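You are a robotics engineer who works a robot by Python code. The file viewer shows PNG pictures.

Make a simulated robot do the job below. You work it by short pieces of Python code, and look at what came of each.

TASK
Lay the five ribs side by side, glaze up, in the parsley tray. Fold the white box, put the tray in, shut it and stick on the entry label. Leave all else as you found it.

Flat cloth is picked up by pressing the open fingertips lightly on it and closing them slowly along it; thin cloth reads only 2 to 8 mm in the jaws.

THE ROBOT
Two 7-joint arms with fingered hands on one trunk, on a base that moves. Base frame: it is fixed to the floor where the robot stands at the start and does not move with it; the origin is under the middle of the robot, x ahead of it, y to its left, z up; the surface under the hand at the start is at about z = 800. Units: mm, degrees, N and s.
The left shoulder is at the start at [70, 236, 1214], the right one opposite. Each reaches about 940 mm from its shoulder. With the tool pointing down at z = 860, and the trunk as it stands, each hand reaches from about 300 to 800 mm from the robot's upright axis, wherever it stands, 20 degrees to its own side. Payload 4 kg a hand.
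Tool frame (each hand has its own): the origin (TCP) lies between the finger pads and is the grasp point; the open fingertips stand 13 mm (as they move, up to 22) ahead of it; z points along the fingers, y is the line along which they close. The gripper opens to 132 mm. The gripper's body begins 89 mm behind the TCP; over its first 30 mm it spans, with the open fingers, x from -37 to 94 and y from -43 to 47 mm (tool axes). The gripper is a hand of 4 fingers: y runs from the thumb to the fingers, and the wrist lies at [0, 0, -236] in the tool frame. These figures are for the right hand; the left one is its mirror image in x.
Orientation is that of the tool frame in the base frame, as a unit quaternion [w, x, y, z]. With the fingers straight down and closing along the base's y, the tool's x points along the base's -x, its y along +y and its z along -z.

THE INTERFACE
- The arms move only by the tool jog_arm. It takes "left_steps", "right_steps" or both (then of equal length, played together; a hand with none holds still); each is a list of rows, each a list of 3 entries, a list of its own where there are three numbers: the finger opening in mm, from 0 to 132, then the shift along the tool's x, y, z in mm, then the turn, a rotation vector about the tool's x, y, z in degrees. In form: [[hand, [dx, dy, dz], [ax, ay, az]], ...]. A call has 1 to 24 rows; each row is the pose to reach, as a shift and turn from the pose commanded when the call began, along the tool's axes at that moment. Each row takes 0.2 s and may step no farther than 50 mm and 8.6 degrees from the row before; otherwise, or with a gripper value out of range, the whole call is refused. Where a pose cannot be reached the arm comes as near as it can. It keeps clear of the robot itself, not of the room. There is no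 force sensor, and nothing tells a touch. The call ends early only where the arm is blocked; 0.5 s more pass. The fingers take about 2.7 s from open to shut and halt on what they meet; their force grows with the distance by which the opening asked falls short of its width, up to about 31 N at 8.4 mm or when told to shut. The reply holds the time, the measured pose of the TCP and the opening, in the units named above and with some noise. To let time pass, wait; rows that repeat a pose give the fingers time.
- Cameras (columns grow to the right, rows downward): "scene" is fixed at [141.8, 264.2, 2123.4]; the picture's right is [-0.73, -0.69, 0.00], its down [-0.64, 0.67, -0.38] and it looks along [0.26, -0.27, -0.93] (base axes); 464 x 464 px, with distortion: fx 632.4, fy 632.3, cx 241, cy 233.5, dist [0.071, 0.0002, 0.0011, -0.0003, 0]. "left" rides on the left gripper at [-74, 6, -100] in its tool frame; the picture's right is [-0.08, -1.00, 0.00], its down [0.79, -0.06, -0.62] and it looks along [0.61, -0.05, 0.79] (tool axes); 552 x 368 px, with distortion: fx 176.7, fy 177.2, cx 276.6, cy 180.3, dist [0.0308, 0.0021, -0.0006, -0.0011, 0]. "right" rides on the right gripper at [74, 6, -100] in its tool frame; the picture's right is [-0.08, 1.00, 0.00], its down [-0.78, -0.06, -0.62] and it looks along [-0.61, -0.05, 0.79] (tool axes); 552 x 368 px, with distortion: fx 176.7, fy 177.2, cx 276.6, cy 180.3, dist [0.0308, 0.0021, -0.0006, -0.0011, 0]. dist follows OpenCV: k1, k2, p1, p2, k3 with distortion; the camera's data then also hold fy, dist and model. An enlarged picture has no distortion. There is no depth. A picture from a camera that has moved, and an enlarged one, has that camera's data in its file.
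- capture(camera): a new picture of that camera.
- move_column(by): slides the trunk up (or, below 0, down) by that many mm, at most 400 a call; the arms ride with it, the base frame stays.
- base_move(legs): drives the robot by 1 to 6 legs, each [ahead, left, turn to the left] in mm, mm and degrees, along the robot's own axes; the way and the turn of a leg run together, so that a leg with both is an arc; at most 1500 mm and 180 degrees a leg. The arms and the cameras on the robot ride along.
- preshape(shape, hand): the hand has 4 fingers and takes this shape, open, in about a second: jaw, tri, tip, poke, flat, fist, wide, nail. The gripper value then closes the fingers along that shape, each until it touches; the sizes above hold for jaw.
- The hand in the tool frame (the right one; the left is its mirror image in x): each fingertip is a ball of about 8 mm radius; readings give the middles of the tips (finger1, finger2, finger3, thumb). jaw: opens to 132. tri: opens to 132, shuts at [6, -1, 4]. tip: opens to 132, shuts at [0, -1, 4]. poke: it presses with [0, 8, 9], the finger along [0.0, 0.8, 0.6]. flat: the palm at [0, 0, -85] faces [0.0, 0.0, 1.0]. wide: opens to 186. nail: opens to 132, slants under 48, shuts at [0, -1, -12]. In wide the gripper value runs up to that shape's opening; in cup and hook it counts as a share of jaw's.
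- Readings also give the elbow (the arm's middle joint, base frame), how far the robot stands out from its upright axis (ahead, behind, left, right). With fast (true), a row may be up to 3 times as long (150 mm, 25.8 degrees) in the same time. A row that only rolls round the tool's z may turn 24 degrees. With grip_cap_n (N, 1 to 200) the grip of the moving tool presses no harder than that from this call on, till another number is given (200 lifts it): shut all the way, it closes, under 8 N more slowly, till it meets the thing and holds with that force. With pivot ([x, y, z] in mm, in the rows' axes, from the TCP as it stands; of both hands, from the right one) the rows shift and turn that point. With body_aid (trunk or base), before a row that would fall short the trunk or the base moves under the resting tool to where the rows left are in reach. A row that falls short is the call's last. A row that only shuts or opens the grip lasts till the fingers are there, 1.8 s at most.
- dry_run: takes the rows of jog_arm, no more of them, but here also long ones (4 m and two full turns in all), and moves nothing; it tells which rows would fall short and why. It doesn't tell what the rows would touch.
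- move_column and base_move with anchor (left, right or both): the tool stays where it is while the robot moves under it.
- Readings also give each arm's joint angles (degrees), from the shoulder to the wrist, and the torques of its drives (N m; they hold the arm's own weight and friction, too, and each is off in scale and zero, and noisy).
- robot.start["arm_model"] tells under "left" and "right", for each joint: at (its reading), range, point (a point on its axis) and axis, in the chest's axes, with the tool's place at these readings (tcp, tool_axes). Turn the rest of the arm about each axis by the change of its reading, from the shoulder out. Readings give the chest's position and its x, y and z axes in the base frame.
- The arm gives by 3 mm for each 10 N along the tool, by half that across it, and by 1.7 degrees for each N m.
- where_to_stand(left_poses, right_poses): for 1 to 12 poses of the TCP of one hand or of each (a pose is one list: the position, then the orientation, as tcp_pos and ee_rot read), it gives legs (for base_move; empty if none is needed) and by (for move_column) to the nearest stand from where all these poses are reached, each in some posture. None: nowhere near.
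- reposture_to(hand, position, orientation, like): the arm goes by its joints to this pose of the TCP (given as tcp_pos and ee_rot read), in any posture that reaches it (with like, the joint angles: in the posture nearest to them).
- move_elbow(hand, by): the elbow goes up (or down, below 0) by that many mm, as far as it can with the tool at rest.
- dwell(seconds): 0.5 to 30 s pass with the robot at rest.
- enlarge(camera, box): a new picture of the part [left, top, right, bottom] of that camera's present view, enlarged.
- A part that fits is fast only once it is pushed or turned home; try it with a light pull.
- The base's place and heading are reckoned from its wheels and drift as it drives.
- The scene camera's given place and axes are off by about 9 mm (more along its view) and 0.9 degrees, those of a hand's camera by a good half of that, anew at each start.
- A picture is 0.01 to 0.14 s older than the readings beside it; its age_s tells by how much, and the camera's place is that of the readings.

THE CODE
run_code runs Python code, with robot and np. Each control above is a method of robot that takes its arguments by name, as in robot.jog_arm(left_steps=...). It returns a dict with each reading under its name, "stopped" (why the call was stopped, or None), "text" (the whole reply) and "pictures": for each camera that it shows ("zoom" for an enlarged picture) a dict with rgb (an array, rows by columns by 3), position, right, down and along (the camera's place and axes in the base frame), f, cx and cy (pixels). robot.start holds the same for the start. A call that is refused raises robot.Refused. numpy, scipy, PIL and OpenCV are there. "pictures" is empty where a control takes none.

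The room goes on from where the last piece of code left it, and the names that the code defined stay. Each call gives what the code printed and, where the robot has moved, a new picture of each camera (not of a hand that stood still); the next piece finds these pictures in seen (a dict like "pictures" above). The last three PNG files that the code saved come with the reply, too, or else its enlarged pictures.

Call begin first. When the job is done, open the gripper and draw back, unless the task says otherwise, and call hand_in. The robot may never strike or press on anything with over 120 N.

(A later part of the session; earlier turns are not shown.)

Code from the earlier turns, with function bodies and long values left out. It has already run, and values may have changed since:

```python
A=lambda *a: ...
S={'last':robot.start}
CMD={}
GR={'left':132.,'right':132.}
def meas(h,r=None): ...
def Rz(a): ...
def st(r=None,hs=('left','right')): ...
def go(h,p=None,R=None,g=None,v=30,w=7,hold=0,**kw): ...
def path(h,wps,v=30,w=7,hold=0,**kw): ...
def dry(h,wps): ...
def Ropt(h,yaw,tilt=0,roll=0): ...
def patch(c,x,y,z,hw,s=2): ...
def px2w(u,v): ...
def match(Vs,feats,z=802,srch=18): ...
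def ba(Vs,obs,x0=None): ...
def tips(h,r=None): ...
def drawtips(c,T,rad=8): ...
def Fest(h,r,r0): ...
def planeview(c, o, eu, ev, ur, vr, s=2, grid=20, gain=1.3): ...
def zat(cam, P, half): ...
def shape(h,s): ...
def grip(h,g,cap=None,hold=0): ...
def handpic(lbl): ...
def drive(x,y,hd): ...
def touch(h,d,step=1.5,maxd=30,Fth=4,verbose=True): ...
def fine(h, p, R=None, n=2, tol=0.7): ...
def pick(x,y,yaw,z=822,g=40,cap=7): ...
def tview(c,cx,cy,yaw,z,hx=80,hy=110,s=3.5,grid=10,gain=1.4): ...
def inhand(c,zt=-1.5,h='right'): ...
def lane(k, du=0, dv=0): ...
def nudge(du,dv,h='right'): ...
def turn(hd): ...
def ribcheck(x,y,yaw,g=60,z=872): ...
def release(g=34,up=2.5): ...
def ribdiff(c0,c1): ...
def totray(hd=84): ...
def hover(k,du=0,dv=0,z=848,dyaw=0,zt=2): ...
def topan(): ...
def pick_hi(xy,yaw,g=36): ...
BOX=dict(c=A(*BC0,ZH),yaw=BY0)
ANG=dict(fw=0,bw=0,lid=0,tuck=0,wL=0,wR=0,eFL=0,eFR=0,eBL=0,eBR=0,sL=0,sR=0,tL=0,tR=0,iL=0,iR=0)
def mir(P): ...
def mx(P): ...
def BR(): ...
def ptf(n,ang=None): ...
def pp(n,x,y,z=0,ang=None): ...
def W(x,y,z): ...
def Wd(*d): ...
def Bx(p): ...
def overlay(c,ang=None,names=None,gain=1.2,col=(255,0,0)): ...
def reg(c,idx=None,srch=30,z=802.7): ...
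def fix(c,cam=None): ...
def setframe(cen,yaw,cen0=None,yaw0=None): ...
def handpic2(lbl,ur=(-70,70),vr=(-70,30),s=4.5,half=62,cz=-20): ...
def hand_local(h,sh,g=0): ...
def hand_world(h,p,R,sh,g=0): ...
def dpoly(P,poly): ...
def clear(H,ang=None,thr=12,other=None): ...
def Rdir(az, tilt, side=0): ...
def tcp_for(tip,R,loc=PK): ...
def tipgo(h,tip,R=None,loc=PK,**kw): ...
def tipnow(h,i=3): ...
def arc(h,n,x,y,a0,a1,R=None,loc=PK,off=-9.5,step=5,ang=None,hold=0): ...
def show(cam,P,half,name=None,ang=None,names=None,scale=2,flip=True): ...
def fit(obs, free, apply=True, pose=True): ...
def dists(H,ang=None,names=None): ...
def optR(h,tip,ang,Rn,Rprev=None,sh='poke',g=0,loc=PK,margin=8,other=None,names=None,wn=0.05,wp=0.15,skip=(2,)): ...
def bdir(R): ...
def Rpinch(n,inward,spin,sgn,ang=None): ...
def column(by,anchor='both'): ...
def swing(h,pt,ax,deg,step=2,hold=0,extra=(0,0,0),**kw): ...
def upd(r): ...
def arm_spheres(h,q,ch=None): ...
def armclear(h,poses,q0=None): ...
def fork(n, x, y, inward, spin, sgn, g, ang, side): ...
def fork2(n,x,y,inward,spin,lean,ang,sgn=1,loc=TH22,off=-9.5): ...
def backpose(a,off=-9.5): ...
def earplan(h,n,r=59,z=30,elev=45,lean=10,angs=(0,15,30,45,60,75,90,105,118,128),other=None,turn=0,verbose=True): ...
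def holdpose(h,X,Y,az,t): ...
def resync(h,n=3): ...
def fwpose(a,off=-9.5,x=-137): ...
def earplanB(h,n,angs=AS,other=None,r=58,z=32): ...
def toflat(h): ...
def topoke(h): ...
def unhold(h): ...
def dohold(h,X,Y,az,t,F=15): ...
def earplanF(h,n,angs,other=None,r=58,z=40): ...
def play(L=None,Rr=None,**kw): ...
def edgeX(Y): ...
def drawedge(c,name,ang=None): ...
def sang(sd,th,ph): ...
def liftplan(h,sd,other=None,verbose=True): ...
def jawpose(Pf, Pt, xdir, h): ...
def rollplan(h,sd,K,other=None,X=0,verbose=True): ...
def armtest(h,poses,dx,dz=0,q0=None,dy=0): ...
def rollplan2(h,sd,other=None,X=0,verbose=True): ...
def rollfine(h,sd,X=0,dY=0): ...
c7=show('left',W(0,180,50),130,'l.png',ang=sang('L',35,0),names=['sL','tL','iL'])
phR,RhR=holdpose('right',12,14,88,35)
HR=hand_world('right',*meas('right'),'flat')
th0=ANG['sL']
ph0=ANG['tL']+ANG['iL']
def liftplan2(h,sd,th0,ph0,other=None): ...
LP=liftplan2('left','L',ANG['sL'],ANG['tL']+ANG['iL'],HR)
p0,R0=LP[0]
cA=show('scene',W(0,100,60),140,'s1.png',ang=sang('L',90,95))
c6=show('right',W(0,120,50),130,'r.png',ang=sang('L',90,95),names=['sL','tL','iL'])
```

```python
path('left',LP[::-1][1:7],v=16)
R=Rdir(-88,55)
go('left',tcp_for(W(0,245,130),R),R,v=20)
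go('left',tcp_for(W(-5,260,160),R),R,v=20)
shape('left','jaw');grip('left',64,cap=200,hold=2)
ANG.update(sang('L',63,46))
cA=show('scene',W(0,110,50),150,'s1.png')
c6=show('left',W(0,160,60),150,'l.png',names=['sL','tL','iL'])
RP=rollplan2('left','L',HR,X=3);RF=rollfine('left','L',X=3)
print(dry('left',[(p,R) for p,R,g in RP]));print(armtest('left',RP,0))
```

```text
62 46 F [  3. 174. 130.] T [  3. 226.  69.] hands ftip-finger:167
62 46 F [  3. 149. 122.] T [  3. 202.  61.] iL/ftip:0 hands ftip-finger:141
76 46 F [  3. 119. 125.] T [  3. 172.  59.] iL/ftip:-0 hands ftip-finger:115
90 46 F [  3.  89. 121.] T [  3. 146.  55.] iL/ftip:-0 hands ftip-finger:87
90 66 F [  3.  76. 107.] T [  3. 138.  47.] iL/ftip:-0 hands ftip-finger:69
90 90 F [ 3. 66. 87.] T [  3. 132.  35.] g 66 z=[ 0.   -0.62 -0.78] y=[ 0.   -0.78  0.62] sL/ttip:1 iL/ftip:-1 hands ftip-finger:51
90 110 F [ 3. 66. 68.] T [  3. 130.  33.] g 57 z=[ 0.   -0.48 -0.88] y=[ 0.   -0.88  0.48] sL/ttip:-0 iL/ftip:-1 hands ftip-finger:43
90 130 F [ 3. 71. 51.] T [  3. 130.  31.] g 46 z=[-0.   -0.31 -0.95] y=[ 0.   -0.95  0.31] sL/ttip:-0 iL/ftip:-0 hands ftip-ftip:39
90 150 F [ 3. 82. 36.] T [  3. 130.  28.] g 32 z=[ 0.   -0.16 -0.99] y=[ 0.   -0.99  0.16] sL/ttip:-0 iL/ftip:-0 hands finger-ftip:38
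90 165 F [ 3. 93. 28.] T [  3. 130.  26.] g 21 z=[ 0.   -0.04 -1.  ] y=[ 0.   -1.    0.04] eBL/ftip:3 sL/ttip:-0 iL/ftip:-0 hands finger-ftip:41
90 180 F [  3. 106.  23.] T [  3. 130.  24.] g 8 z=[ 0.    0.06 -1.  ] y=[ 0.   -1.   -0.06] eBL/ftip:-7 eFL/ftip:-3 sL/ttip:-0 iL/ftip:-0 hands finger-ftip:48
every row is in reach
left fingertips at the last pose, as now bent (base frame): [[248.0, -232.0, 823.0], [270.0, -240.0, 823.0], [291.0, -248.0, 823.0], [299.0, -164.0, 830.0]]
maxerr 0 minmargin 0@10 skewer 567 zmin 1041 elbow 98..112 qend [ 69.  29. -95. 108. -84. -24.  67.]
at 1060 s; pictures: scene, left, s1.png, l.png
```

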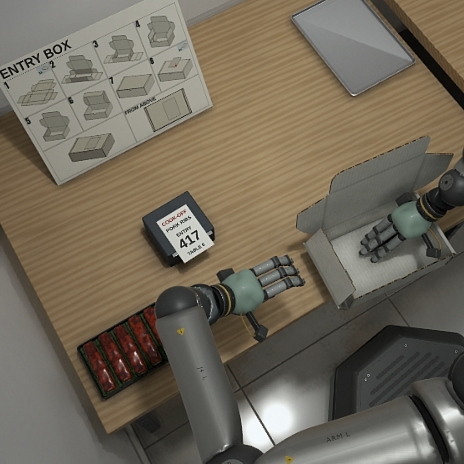

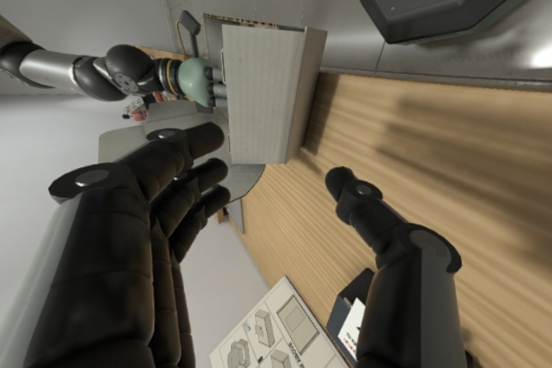

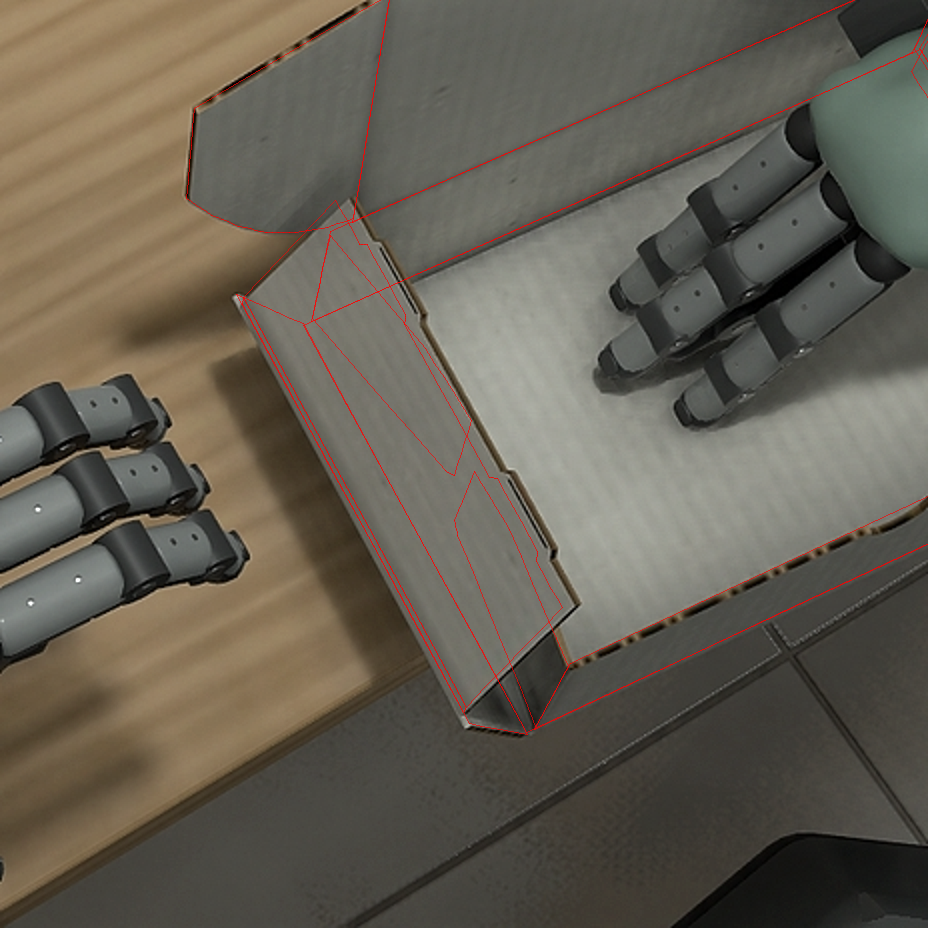

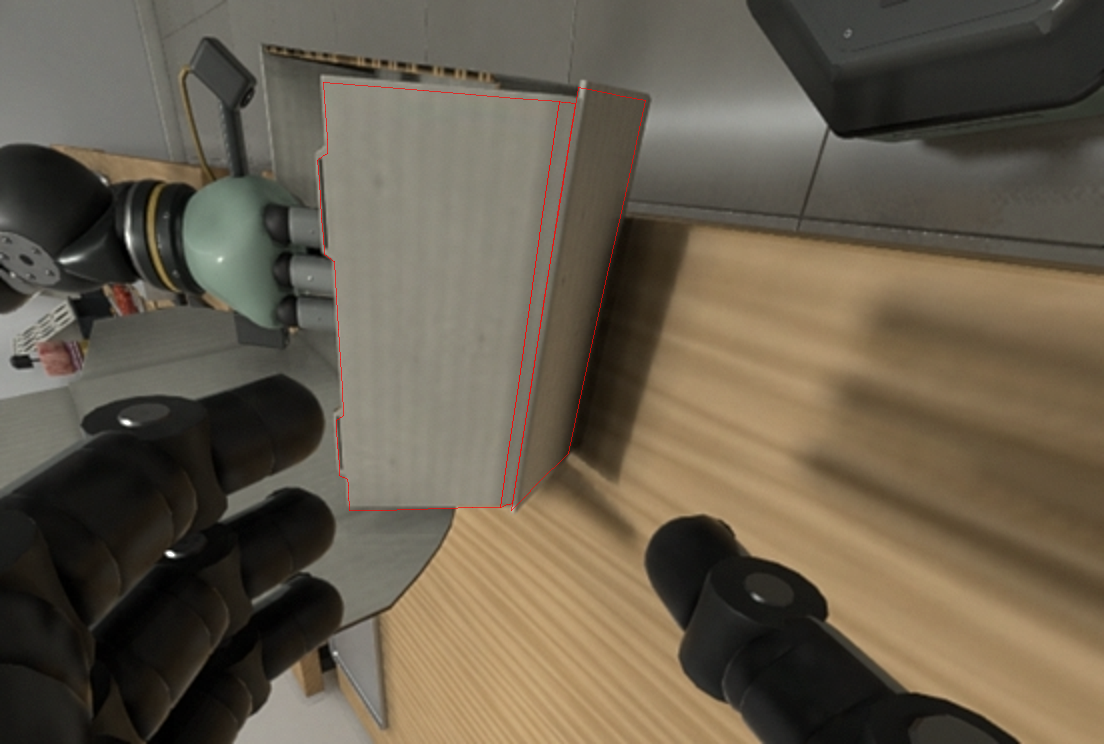

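```python
go('left',RP[0][0],RP[0][1],v=20,grip_cap_n=14)
path('left',RP[1:5],v=10)
path('left',[q for ph,q in RF if ph<=122],v=6,w=4,hold=1)
c6=show('right',W(0,110,40),110,'r1.png',ang=sang('L',90,120),names=['sL','tL','iL'])
path('left',[q for ph,q in RF if 122<ph<=152],v=6,w=4,hold=1)
cB=show('scene',W(0,100,40),130,'s2.png',ang=sang('L',90,152))
c6=show('right',W(0,110,30),110,'r2.png',ang=sang('L',90,152),names=['sL','tL','iL'])
st();print(Bx(tips('left')))
```

```text
l: p=[ 281.4 -212.2  839.4] err=[ 1.16 -0.07  3.4 ] aerr=0.4 z=[-0.05 -0.13 -0.99] y=[-0.36 -0.93  0.13] open=43.7 q=[ 69.  38. -94. 113. -73. -18.  59.] elb=[ 270.  101. 1201.]
r: p=[ 254.7 -314.6  813.4] err=[ 1.47 -0.46  7.99] aerr=0.9 z=[ 0.23  0.54 -0.81] y=[0.31 0.75 0.59] open=125.9 q=[  70.   38. -116.  116.  -20.  -23.   68.] elb=[ 138. -736. 1196.]
t 1069.4 base [-132.9, -263.9, -8.2] chest z 1308.3 stopped None
[[-19.27  78.05  37.43]
 [  4.93  78.24  38.07]
 [ 26.93  78.54  37.18]
 [  4.2  136.39  32.26]]
at 1071 s; pictures: scene, right, left, r1.png, s2.png, r2.png
```

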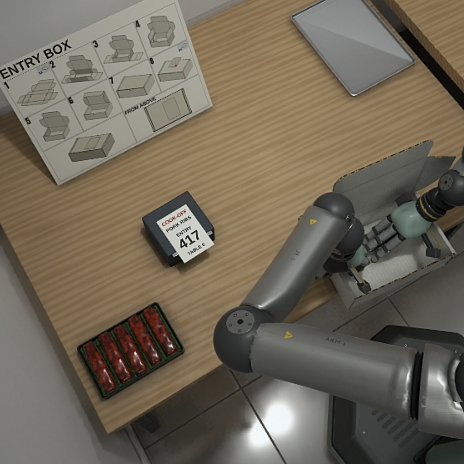

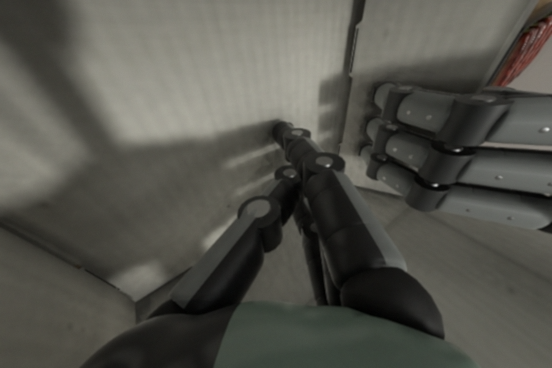

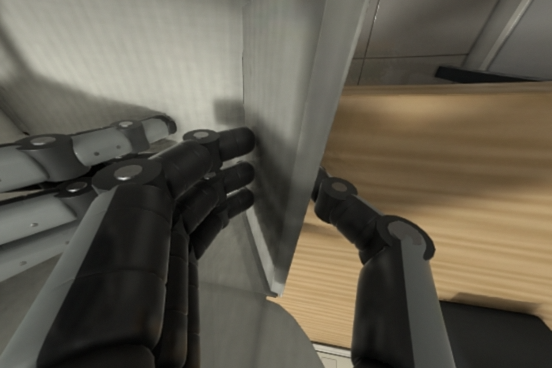

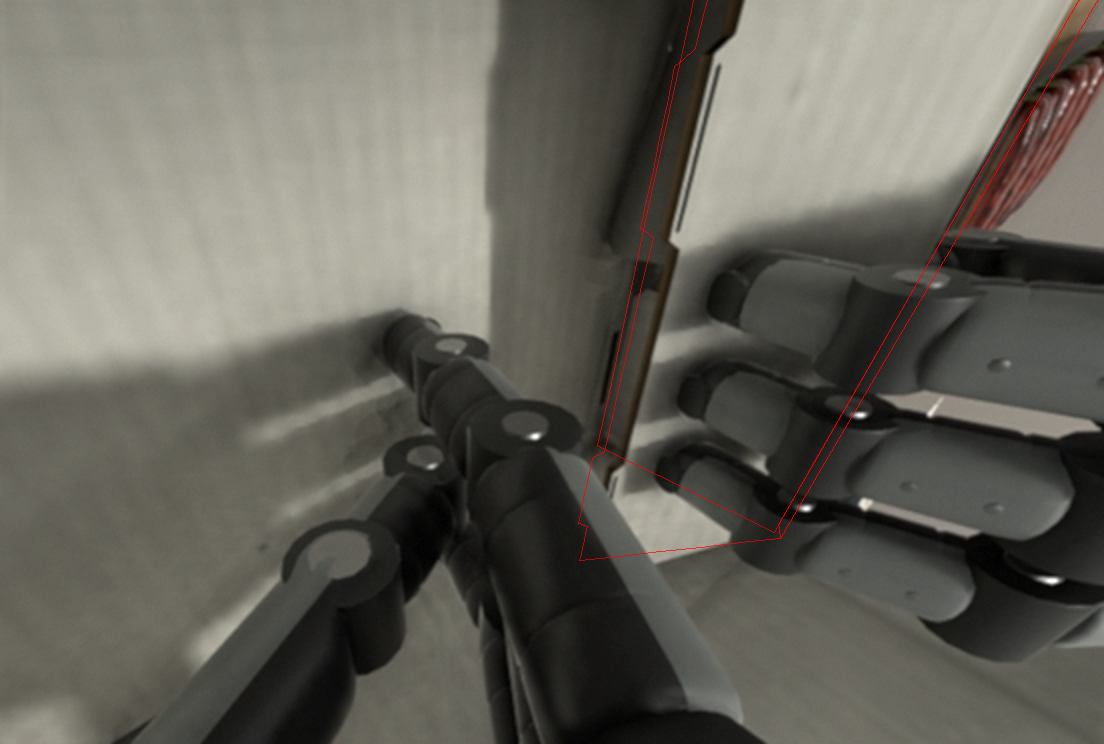

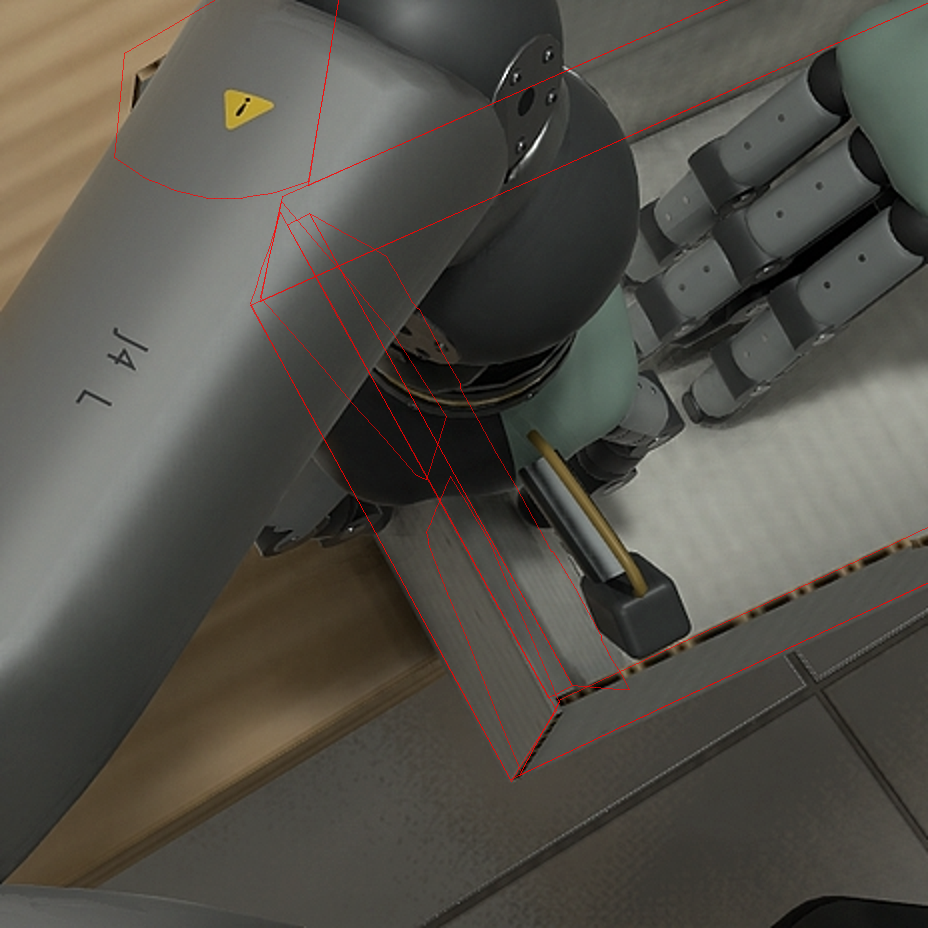

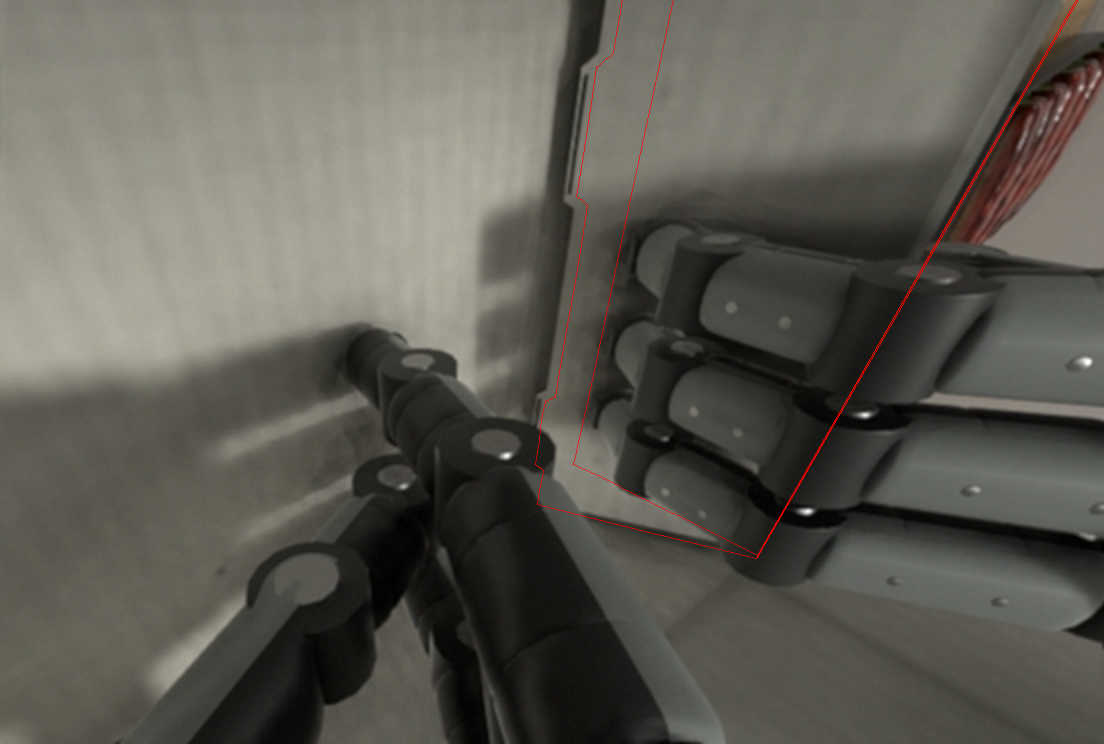

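```python
grip('left',GR['left'],cap=22,hold=3);st();print(Bx(tips('left')))
c6=show('right',W(0,110,30),110,'r2.png',ang=sang('L',90,152),names=['sL','tL','iL'])
c7=show('left',W(-20,110,40),110,'l2.png',ang=sang('L',90,152),names=['sL','tL','iL'])
```

```text
l: p=[ 281.1 -210.1  838.8] err=[0.86 2.03 2.8 ] aerr=0.5 z=[-0.04 -0.13 -0.99] y=[-0.35 -0.93  0.13] open=33.2 q=[ 69.  38. -94. 113. -73. -18.  59.] elb=[ 270.  101. 1201.]
r: p=[ 254.4 -315.   813.8] err=[ 1.17 -0.86  8.39] aerr=0.9 z=[ 0.23  0.54 -0.81] y=[0.31 0.75 0.59] open=125.9 q=[  70.   39. -116.  116.  -20.  -23.   69.] elb=[ 138. -738. 1195.]
t 1071.9 base [-132.9, -263.9, -8.1] chest z 1308.6 stopped None
[[-20.02  87.2   37.  ]
 [  3.09  86.75  35.96]
 [ 25.79  86.31  36.43]
 [  3.18 133.82  32.56]]
at 1072 s; pictures: scene, r2.png, l2.png
```

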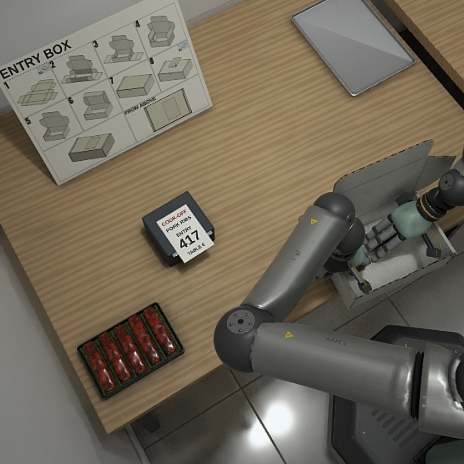

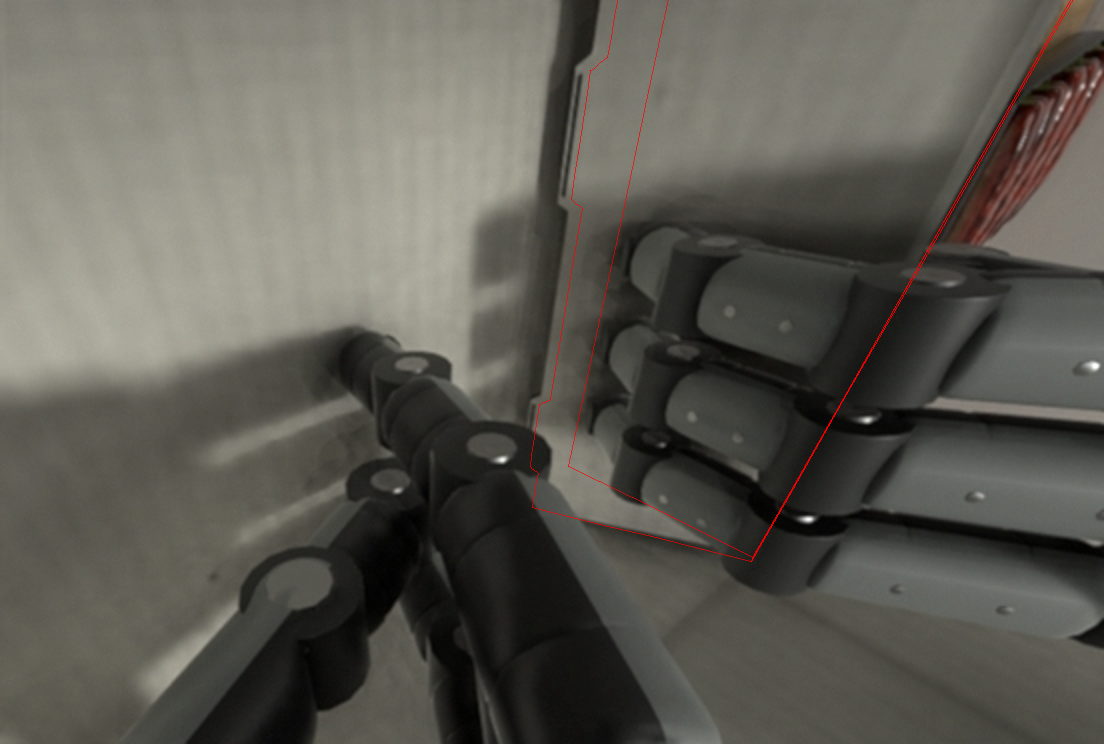

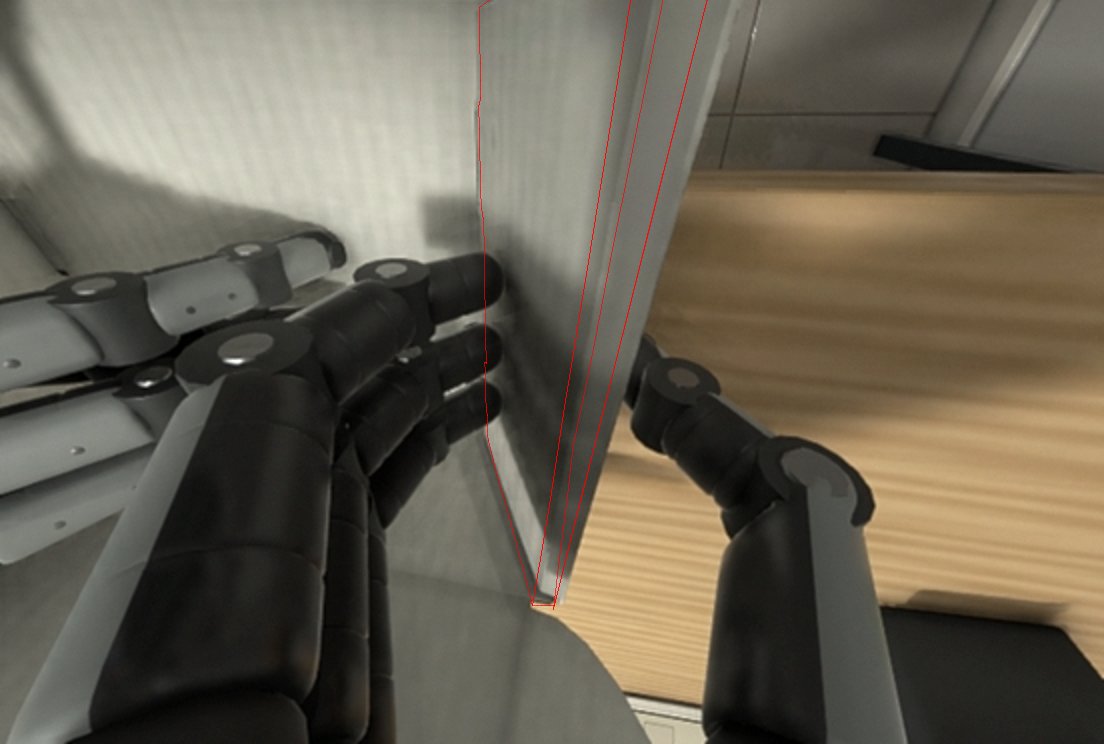

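```python
for ph,q in RF:
    if ph>152:
        r=path('left',[q],v=6,w=4,hold=2,grip_cap_n=22);print(ph,round(q[2],1),r['left_opening'],Bx(tips('left'))[[1,3]].round(1).tolist())
grip('left',0,cap=25,hold=3);print(S['last']['left_opening'],Bx(tips('left')))
c6=show('right',W(0,116,10),80,'r1.png',names=[])
grip('left',26,hold=4);print(S['last']['left_opening'],Bx(tips('left')))
c6=show('right',W(0,116,10),80,'r2.png',names=[])
c7=show('left',W(-30,118,30),80,'l.png',names=[])
```

```text
157.0 27.0 26.9 [[2.6, 91.2, 33.9], [3.2, 132.8, 31.7]]
162.0 23.1 25.0 [[4.5, 95.7, 31.2], [3.9, 133.6, 29.8]]
166.0 19.8 24.0 [[4.5, 95.7, 30.8], [3.9, 133.0, 30.6]]
170.0 16.5 23.8 [[4.5, 96.1, 30.1], [3.9, 133.4, 30.8]]
174.0 13.2 23.8 [[4.5, 96.3, 29.6], [4.1, 133.5, 31.1]]
178.0 9.8 24.2 [[4.5, 96.6, 29.1], [4.0, 133.8, 31.5]]
23.4 [[-19.95  96.58  29.58]
 [  3.25  97.17  29.59]
 [ 25.65  96.95  29.66]
 [  2.98 132.08  32.66]]
25.2 [[-20.02  95.27  27.48]
 [  2.79  95.57  28.39]
 [ 25.48  94.18  26.73]
 [  3.1  134.07  31.46]]
at 1082 s; pictures: scene, right, left, r1.png, r2.png, l.png
```

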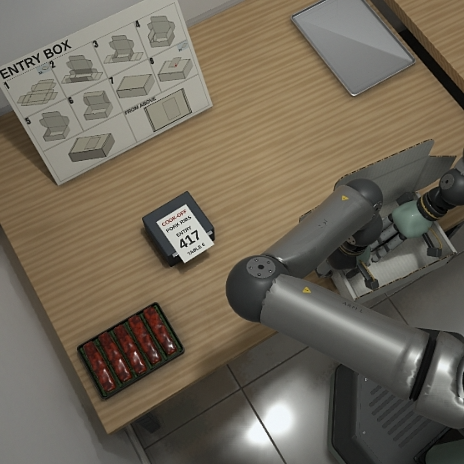

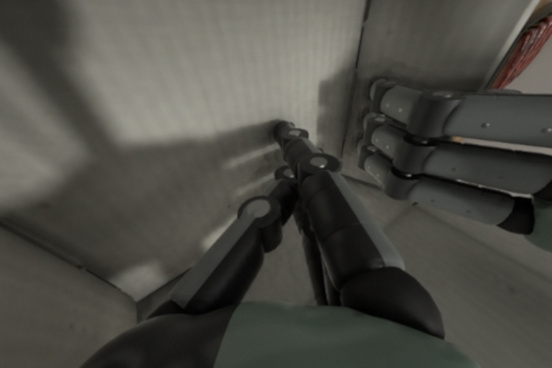

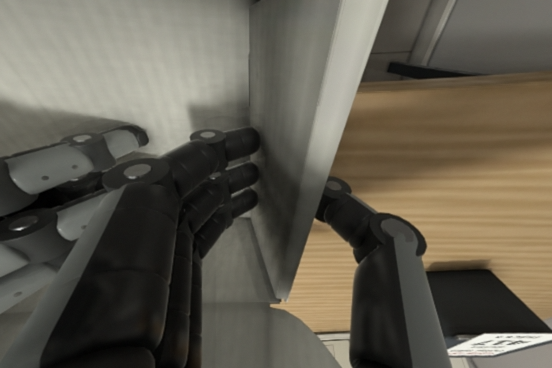

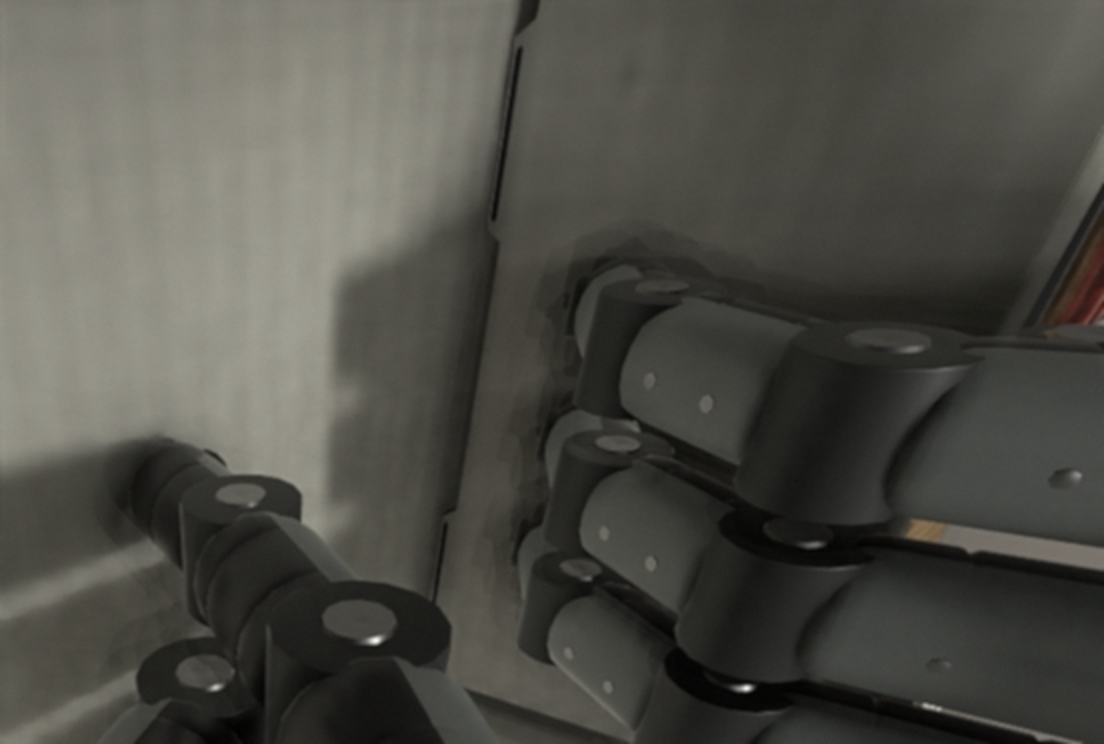

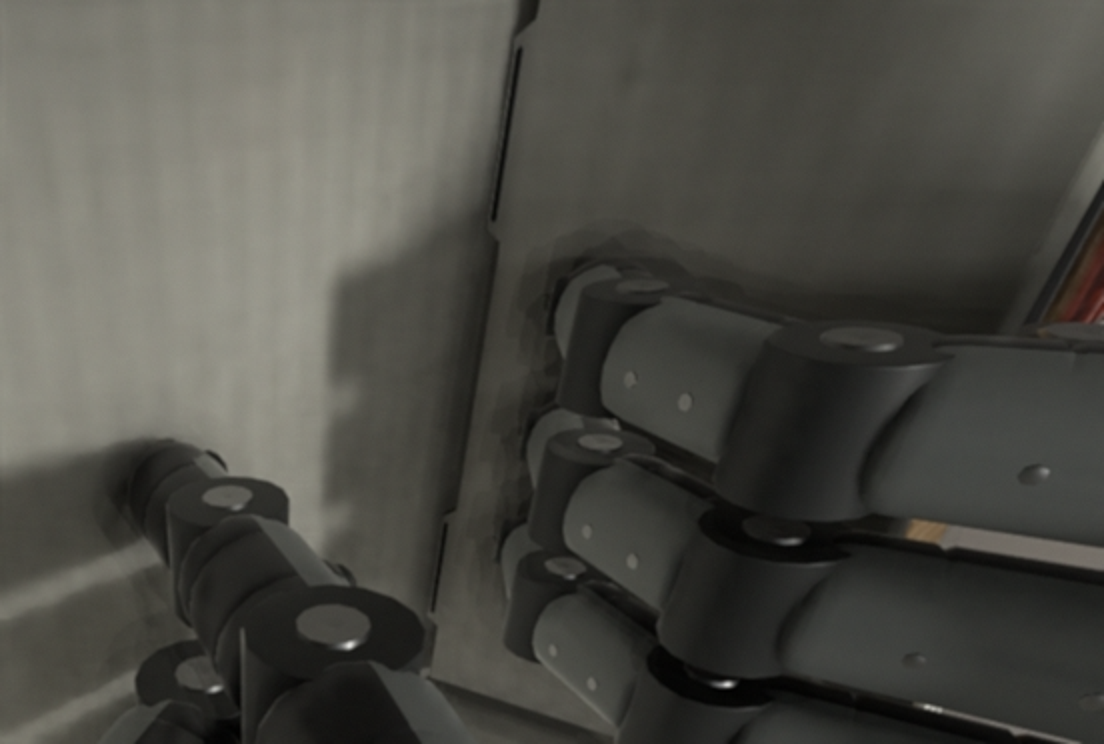

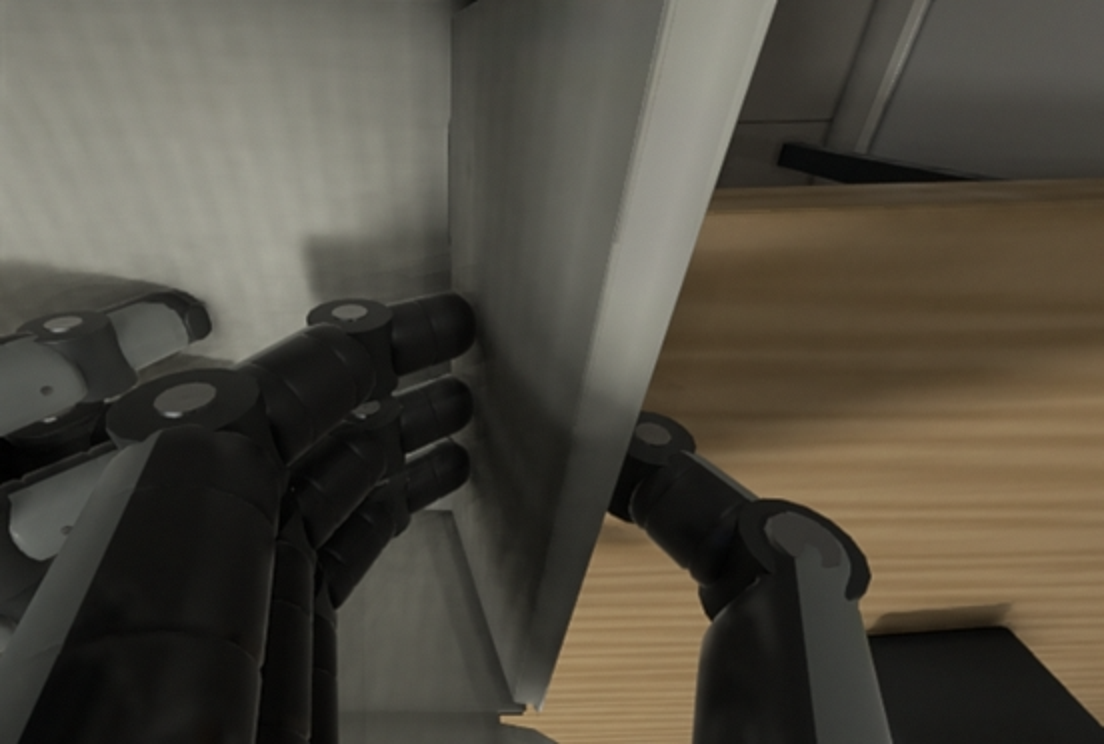

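```python
st()
p,R=CMD['left']
go('left',p+A(0,0,6)+Wd(0,-1.5,0),v=3,hold=1);st();print(Bx(tips('left'))[[1,3]].round(1).tolist())
grip('left',0,cap=25,hold=2);print(S['last']['left_opening'],Bx(tips('left'))[[1,3]].round(1).tolist())
for i in range(3):
    r=go('left',CMD['left'][0]+A(0,0,2),v=2,hold=2);print(r['left_opening'],Bx(tips('left'))[[1,3]].round(1).tolist(),(meas('left')[0]-CMD['left'][0]).round(1))
    if r['left_opening']<14: break
c6=show('right',W(0,116,10),80,'r2.png',names=[])
c7=show('left',W(-30,118,30),80,'l.png',names=[])
```

```text
l: p=[ 282.4 -206.4  833.6] err=[-1.25 -3.13  5.08] aerr=0.3 z=[ 0.01  0.04 -1.  ] y=[-0.36 -0.93 -0.05] open=25.2 q=[  80.   28. -109.  112.  -74.  -18.   71.] elb=[ 302.   43. 1237.]
r: p=[ 253.7 -316.6  814.3] err=[ 0.47 -2.46  8.89] aerr=0.9 z=[ 0.23  0.54 -0.81] y=[0.31 0.75 0.59] open=0.1 q=[  70.   39. -116.  116.  -21.  -23.   69.] elb=[ 139. -740. 1194.]
t 1081.7 base [-132.9, -263.9, -8.2] chest z 1306.0 stopped None
l: p=[ 284.2 -205.5  835.5] err=[ 1.09 -0.83  0.98] aerr=0.3 z=[ 0.01  0.05 -1.  ] y=[-0.36 -0.93 -0.05] open=25.7 q=[  82.   26. -112.  112.  -72.  -16.   72.] elb=[ 306.   40. 1256.]
r: p=[ 253.9 -316.2  814.2] err=[ 0.67 -2.06  8.79] aerr=0.9 z=[ 0.23  0.54 -0.81] y=[0.31 0.75 0.59] open=125.9 q=[  70.   38. -116.  116.  -20.  -23.   68.] elb=[ 139. -737. 1196.]
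t 1083.0 base [-132.9, -263.9, -8.1] chest z 1308.2 stopped None
[[4.1, 97.1, 30.3], [4.5, 135.6, 33.4]]
19.9 [[2.4, 100.0, 31.1], [2.6, 133.1, 35.0]]
19.3 [[4.6, 102.0, 31.9], [3.2, 132.1, 35.0]] [ 1.4 -0.   0.3]
16.6 [[4.0, 104.5, 31.3], [3.6, 131.9, 34.1]] [ 1.1  1.4 -2.3]
12.3 [[3.8, 109.4, 34.0], [3.2, 132.2, 35.5]] [ 1.9  3.8 -2.7]
at 1089 s; pictures: scene, right, left, r2.png, l.png
```

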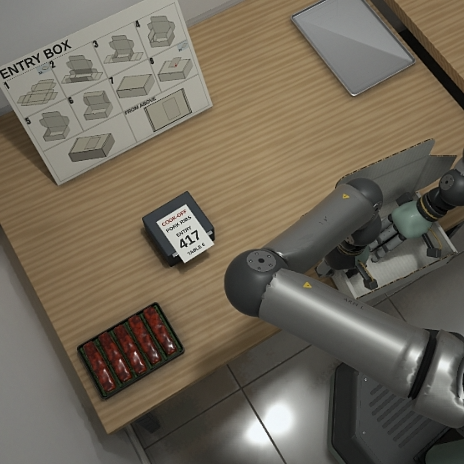

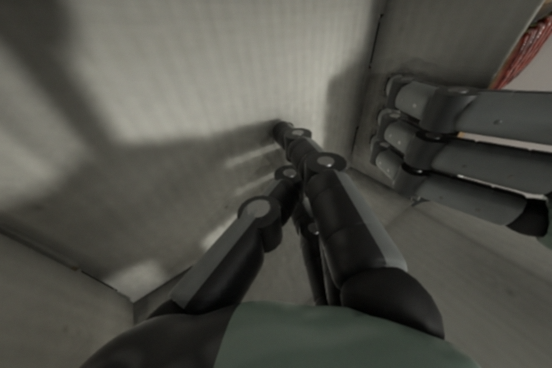

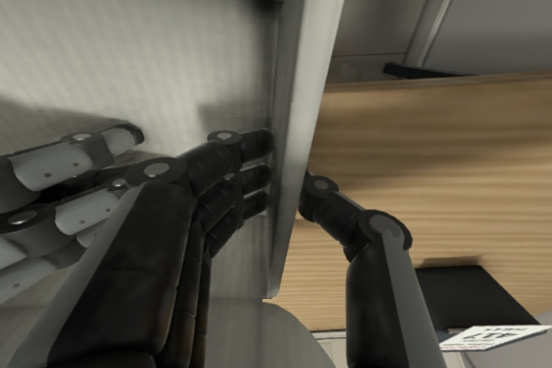

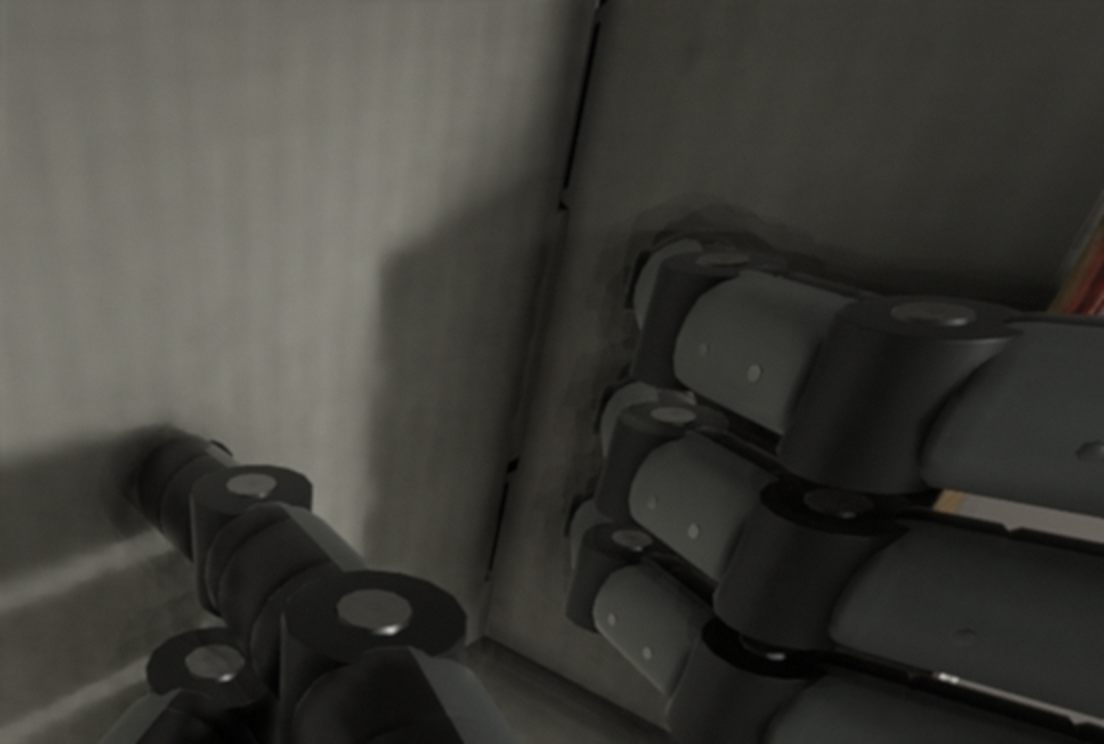

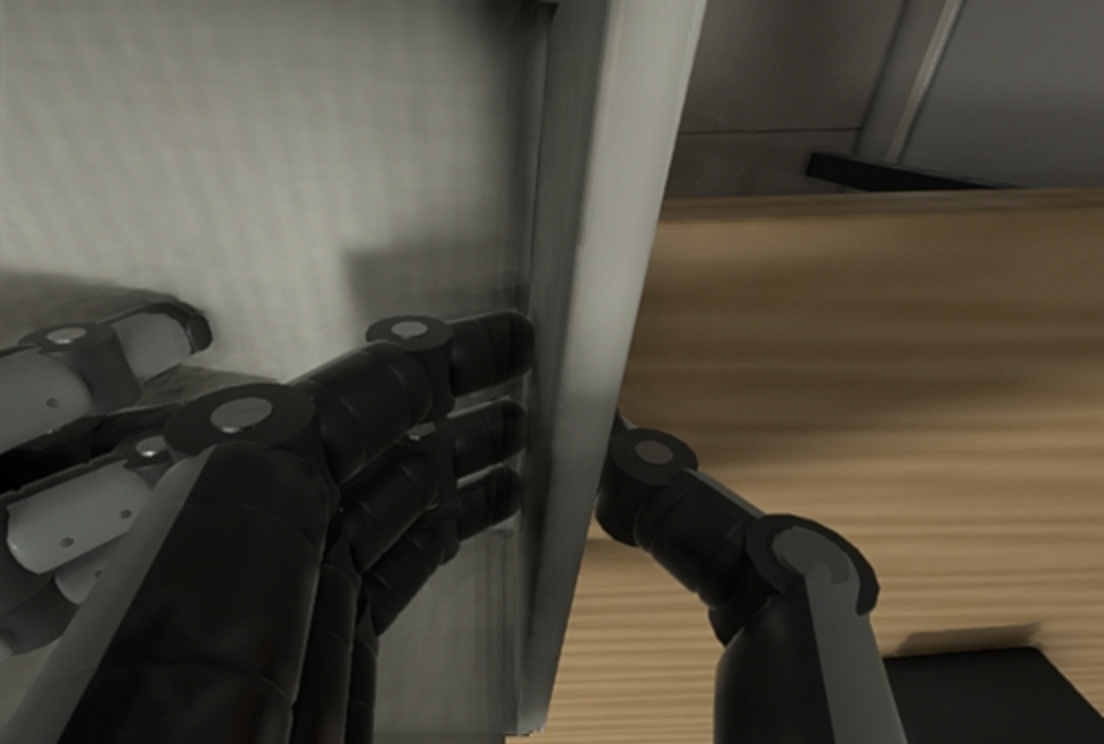

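```python
go('left',CMD['left'][0]+A(0,0,-6)+Wd(0,3,0),v=2,hold=2);print(S['last']['left_opening'],Bx(tips('left'))[[1,3]].round(1).tolist(),(meas('left')[0]-CMD['left'][0]).round(1))
go('left',CMD['left'][0]+A(0,0,1.5),v=2)
grip('left',30,hold=4);print(S['last']['left_opening'],Bx(tips('left')))
c6=show('right',W(0,116,10),80,'r2.png',names=[])
c7=show('left',W(-30,118,30),80,'l.png',names=[])
```

```text
10.6 [[3.3, 109.7, 31.6], [3.5, 130.4, 34.1]] [0.4 0.2 1.3]
30.4 [[-19.81  94.24  30.07]
 [  3.    93.68  31.03]
 [ 26.2   94.3   30.44]
 [  3.04 142.55  34.77]]
at 1093 s; pictures: scene, left, r2.png, l.png
```

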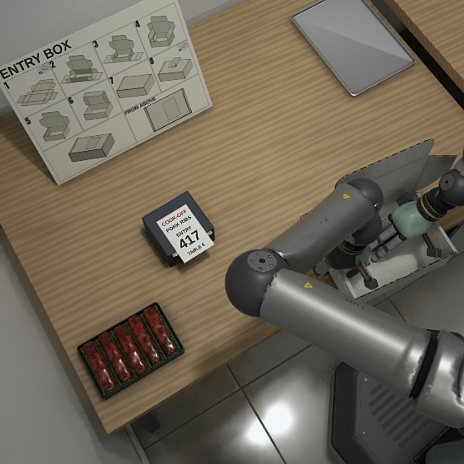

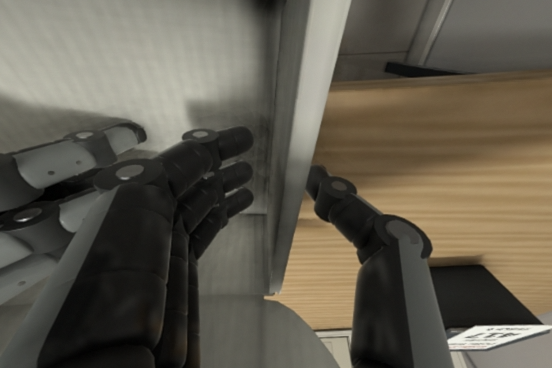

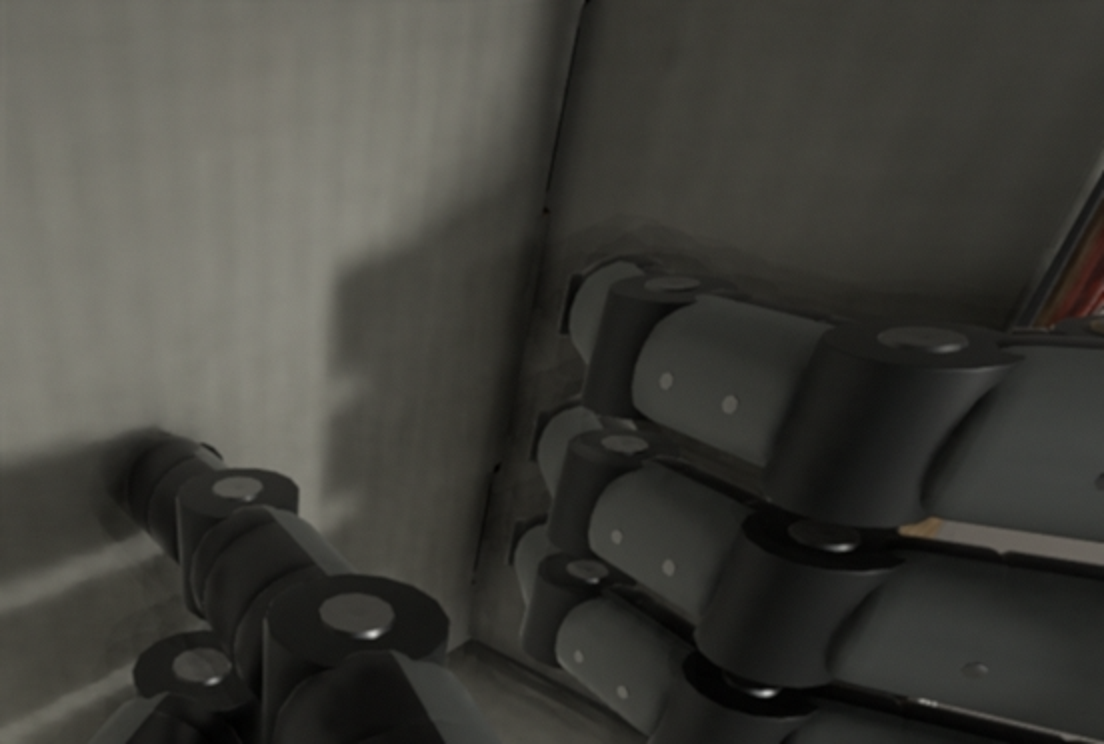

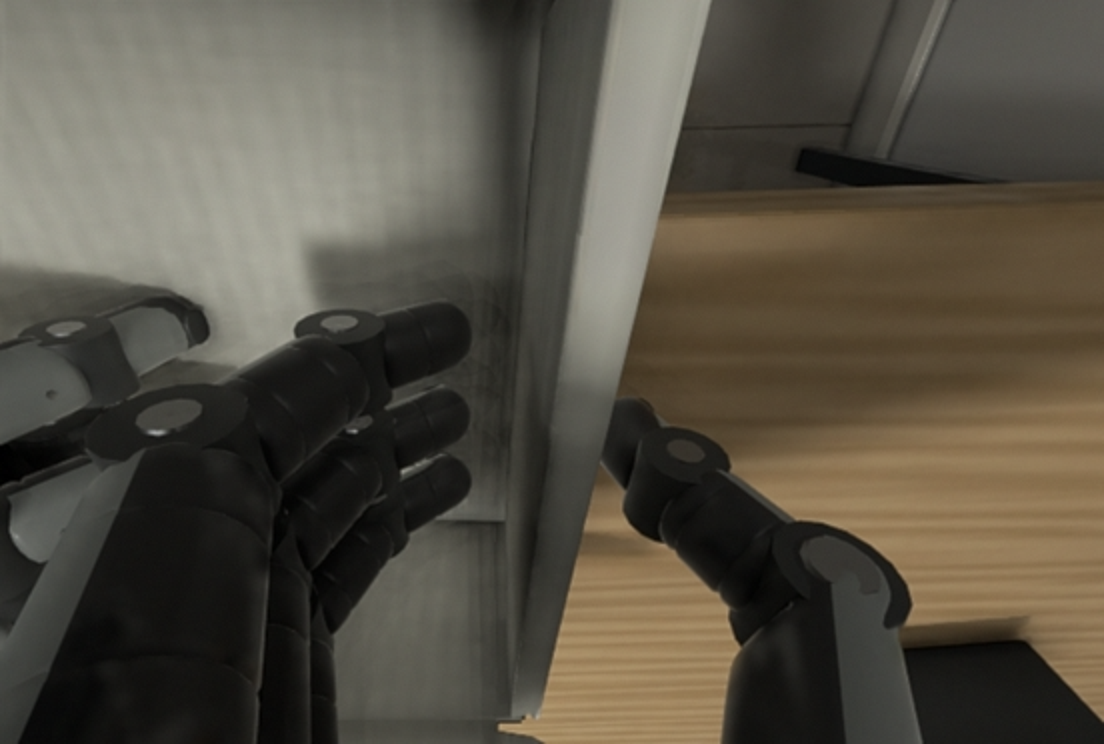

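```python
ANG.update({'sL':90,'tL':90,'iL':89,'eBL':90,'eFL':90,'bw':87})
unhold('right');go('right',CMD['right'][0]+A(0,0,110)+Wd(-10,-20,0))
go('right',CMD['right'][0]+A(0,0,20)+Wd(-10,-190,0))
grip('left',0,cap=18,hold=2);print(S['last']['left_opening'])
p,R=CMD['left'];c0=BOX['c'].copy();y0=BOX['yaw']
c1=A(362,-335,c0[2]);y1=-11
wps=[]
for t in np.linspace(0,1,9)[1:]:
    Rr=Rz((y1-y0)*t);wps.append((c0+(c1-c0)*t+Rr@(p-c0)+A(0,0,0.5),Rr@R))
print(dry('left',wps))
path('left',wps,v=9,hold=1)
BOX['c']=c1;BOX['yaw']=y1
grip('left',34,hold=3)
go('left',CMD['left'][0]+A(0,0,70),v=20)
Rl=Rdir(-70,25);go('left',W(-20,270,190),Rl)
cA=show('scene',W(0,0,60),220,'s1.png');st()
```

```text
6.4
every row is in reach
left fingertips at the last pose, as now bent (base frame): [[363.0, -225.0, 833.0], [385.0, -230.0, 833.0], [408.0, -234.0, 833.0], [390.0, -208.0, 836.0]]
l: p=[393.9 -65.5 993.5] err=[0.01 0.64 2.9 ] aerr=0.2 z=[ 0.07 -0.42 -0.91] y=[ 0.14 -0.9   0.42] open=34.7 q=[  97.   71. -105.  114.  -60.   11.   62.] elb=[ 157.  253. 1320.]
r: p=[ 160.1 -503.9  971.3] err=[ 0.97 -0.96  0.89] aerr=0.3 z=[ 0.22  0.53 -0.82] y=[0.31 0.76 0.57] open=0.0 q=[ 42.  89. -64. 144. -46.  -2.  61.] elb=[-115. -856. 1294.]
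t 1112.2 base [-132.9, -263.9, -8.1] chest z 1313.3 stopped None
at 1112 s; pictures: scene, right, left, s1.png
```

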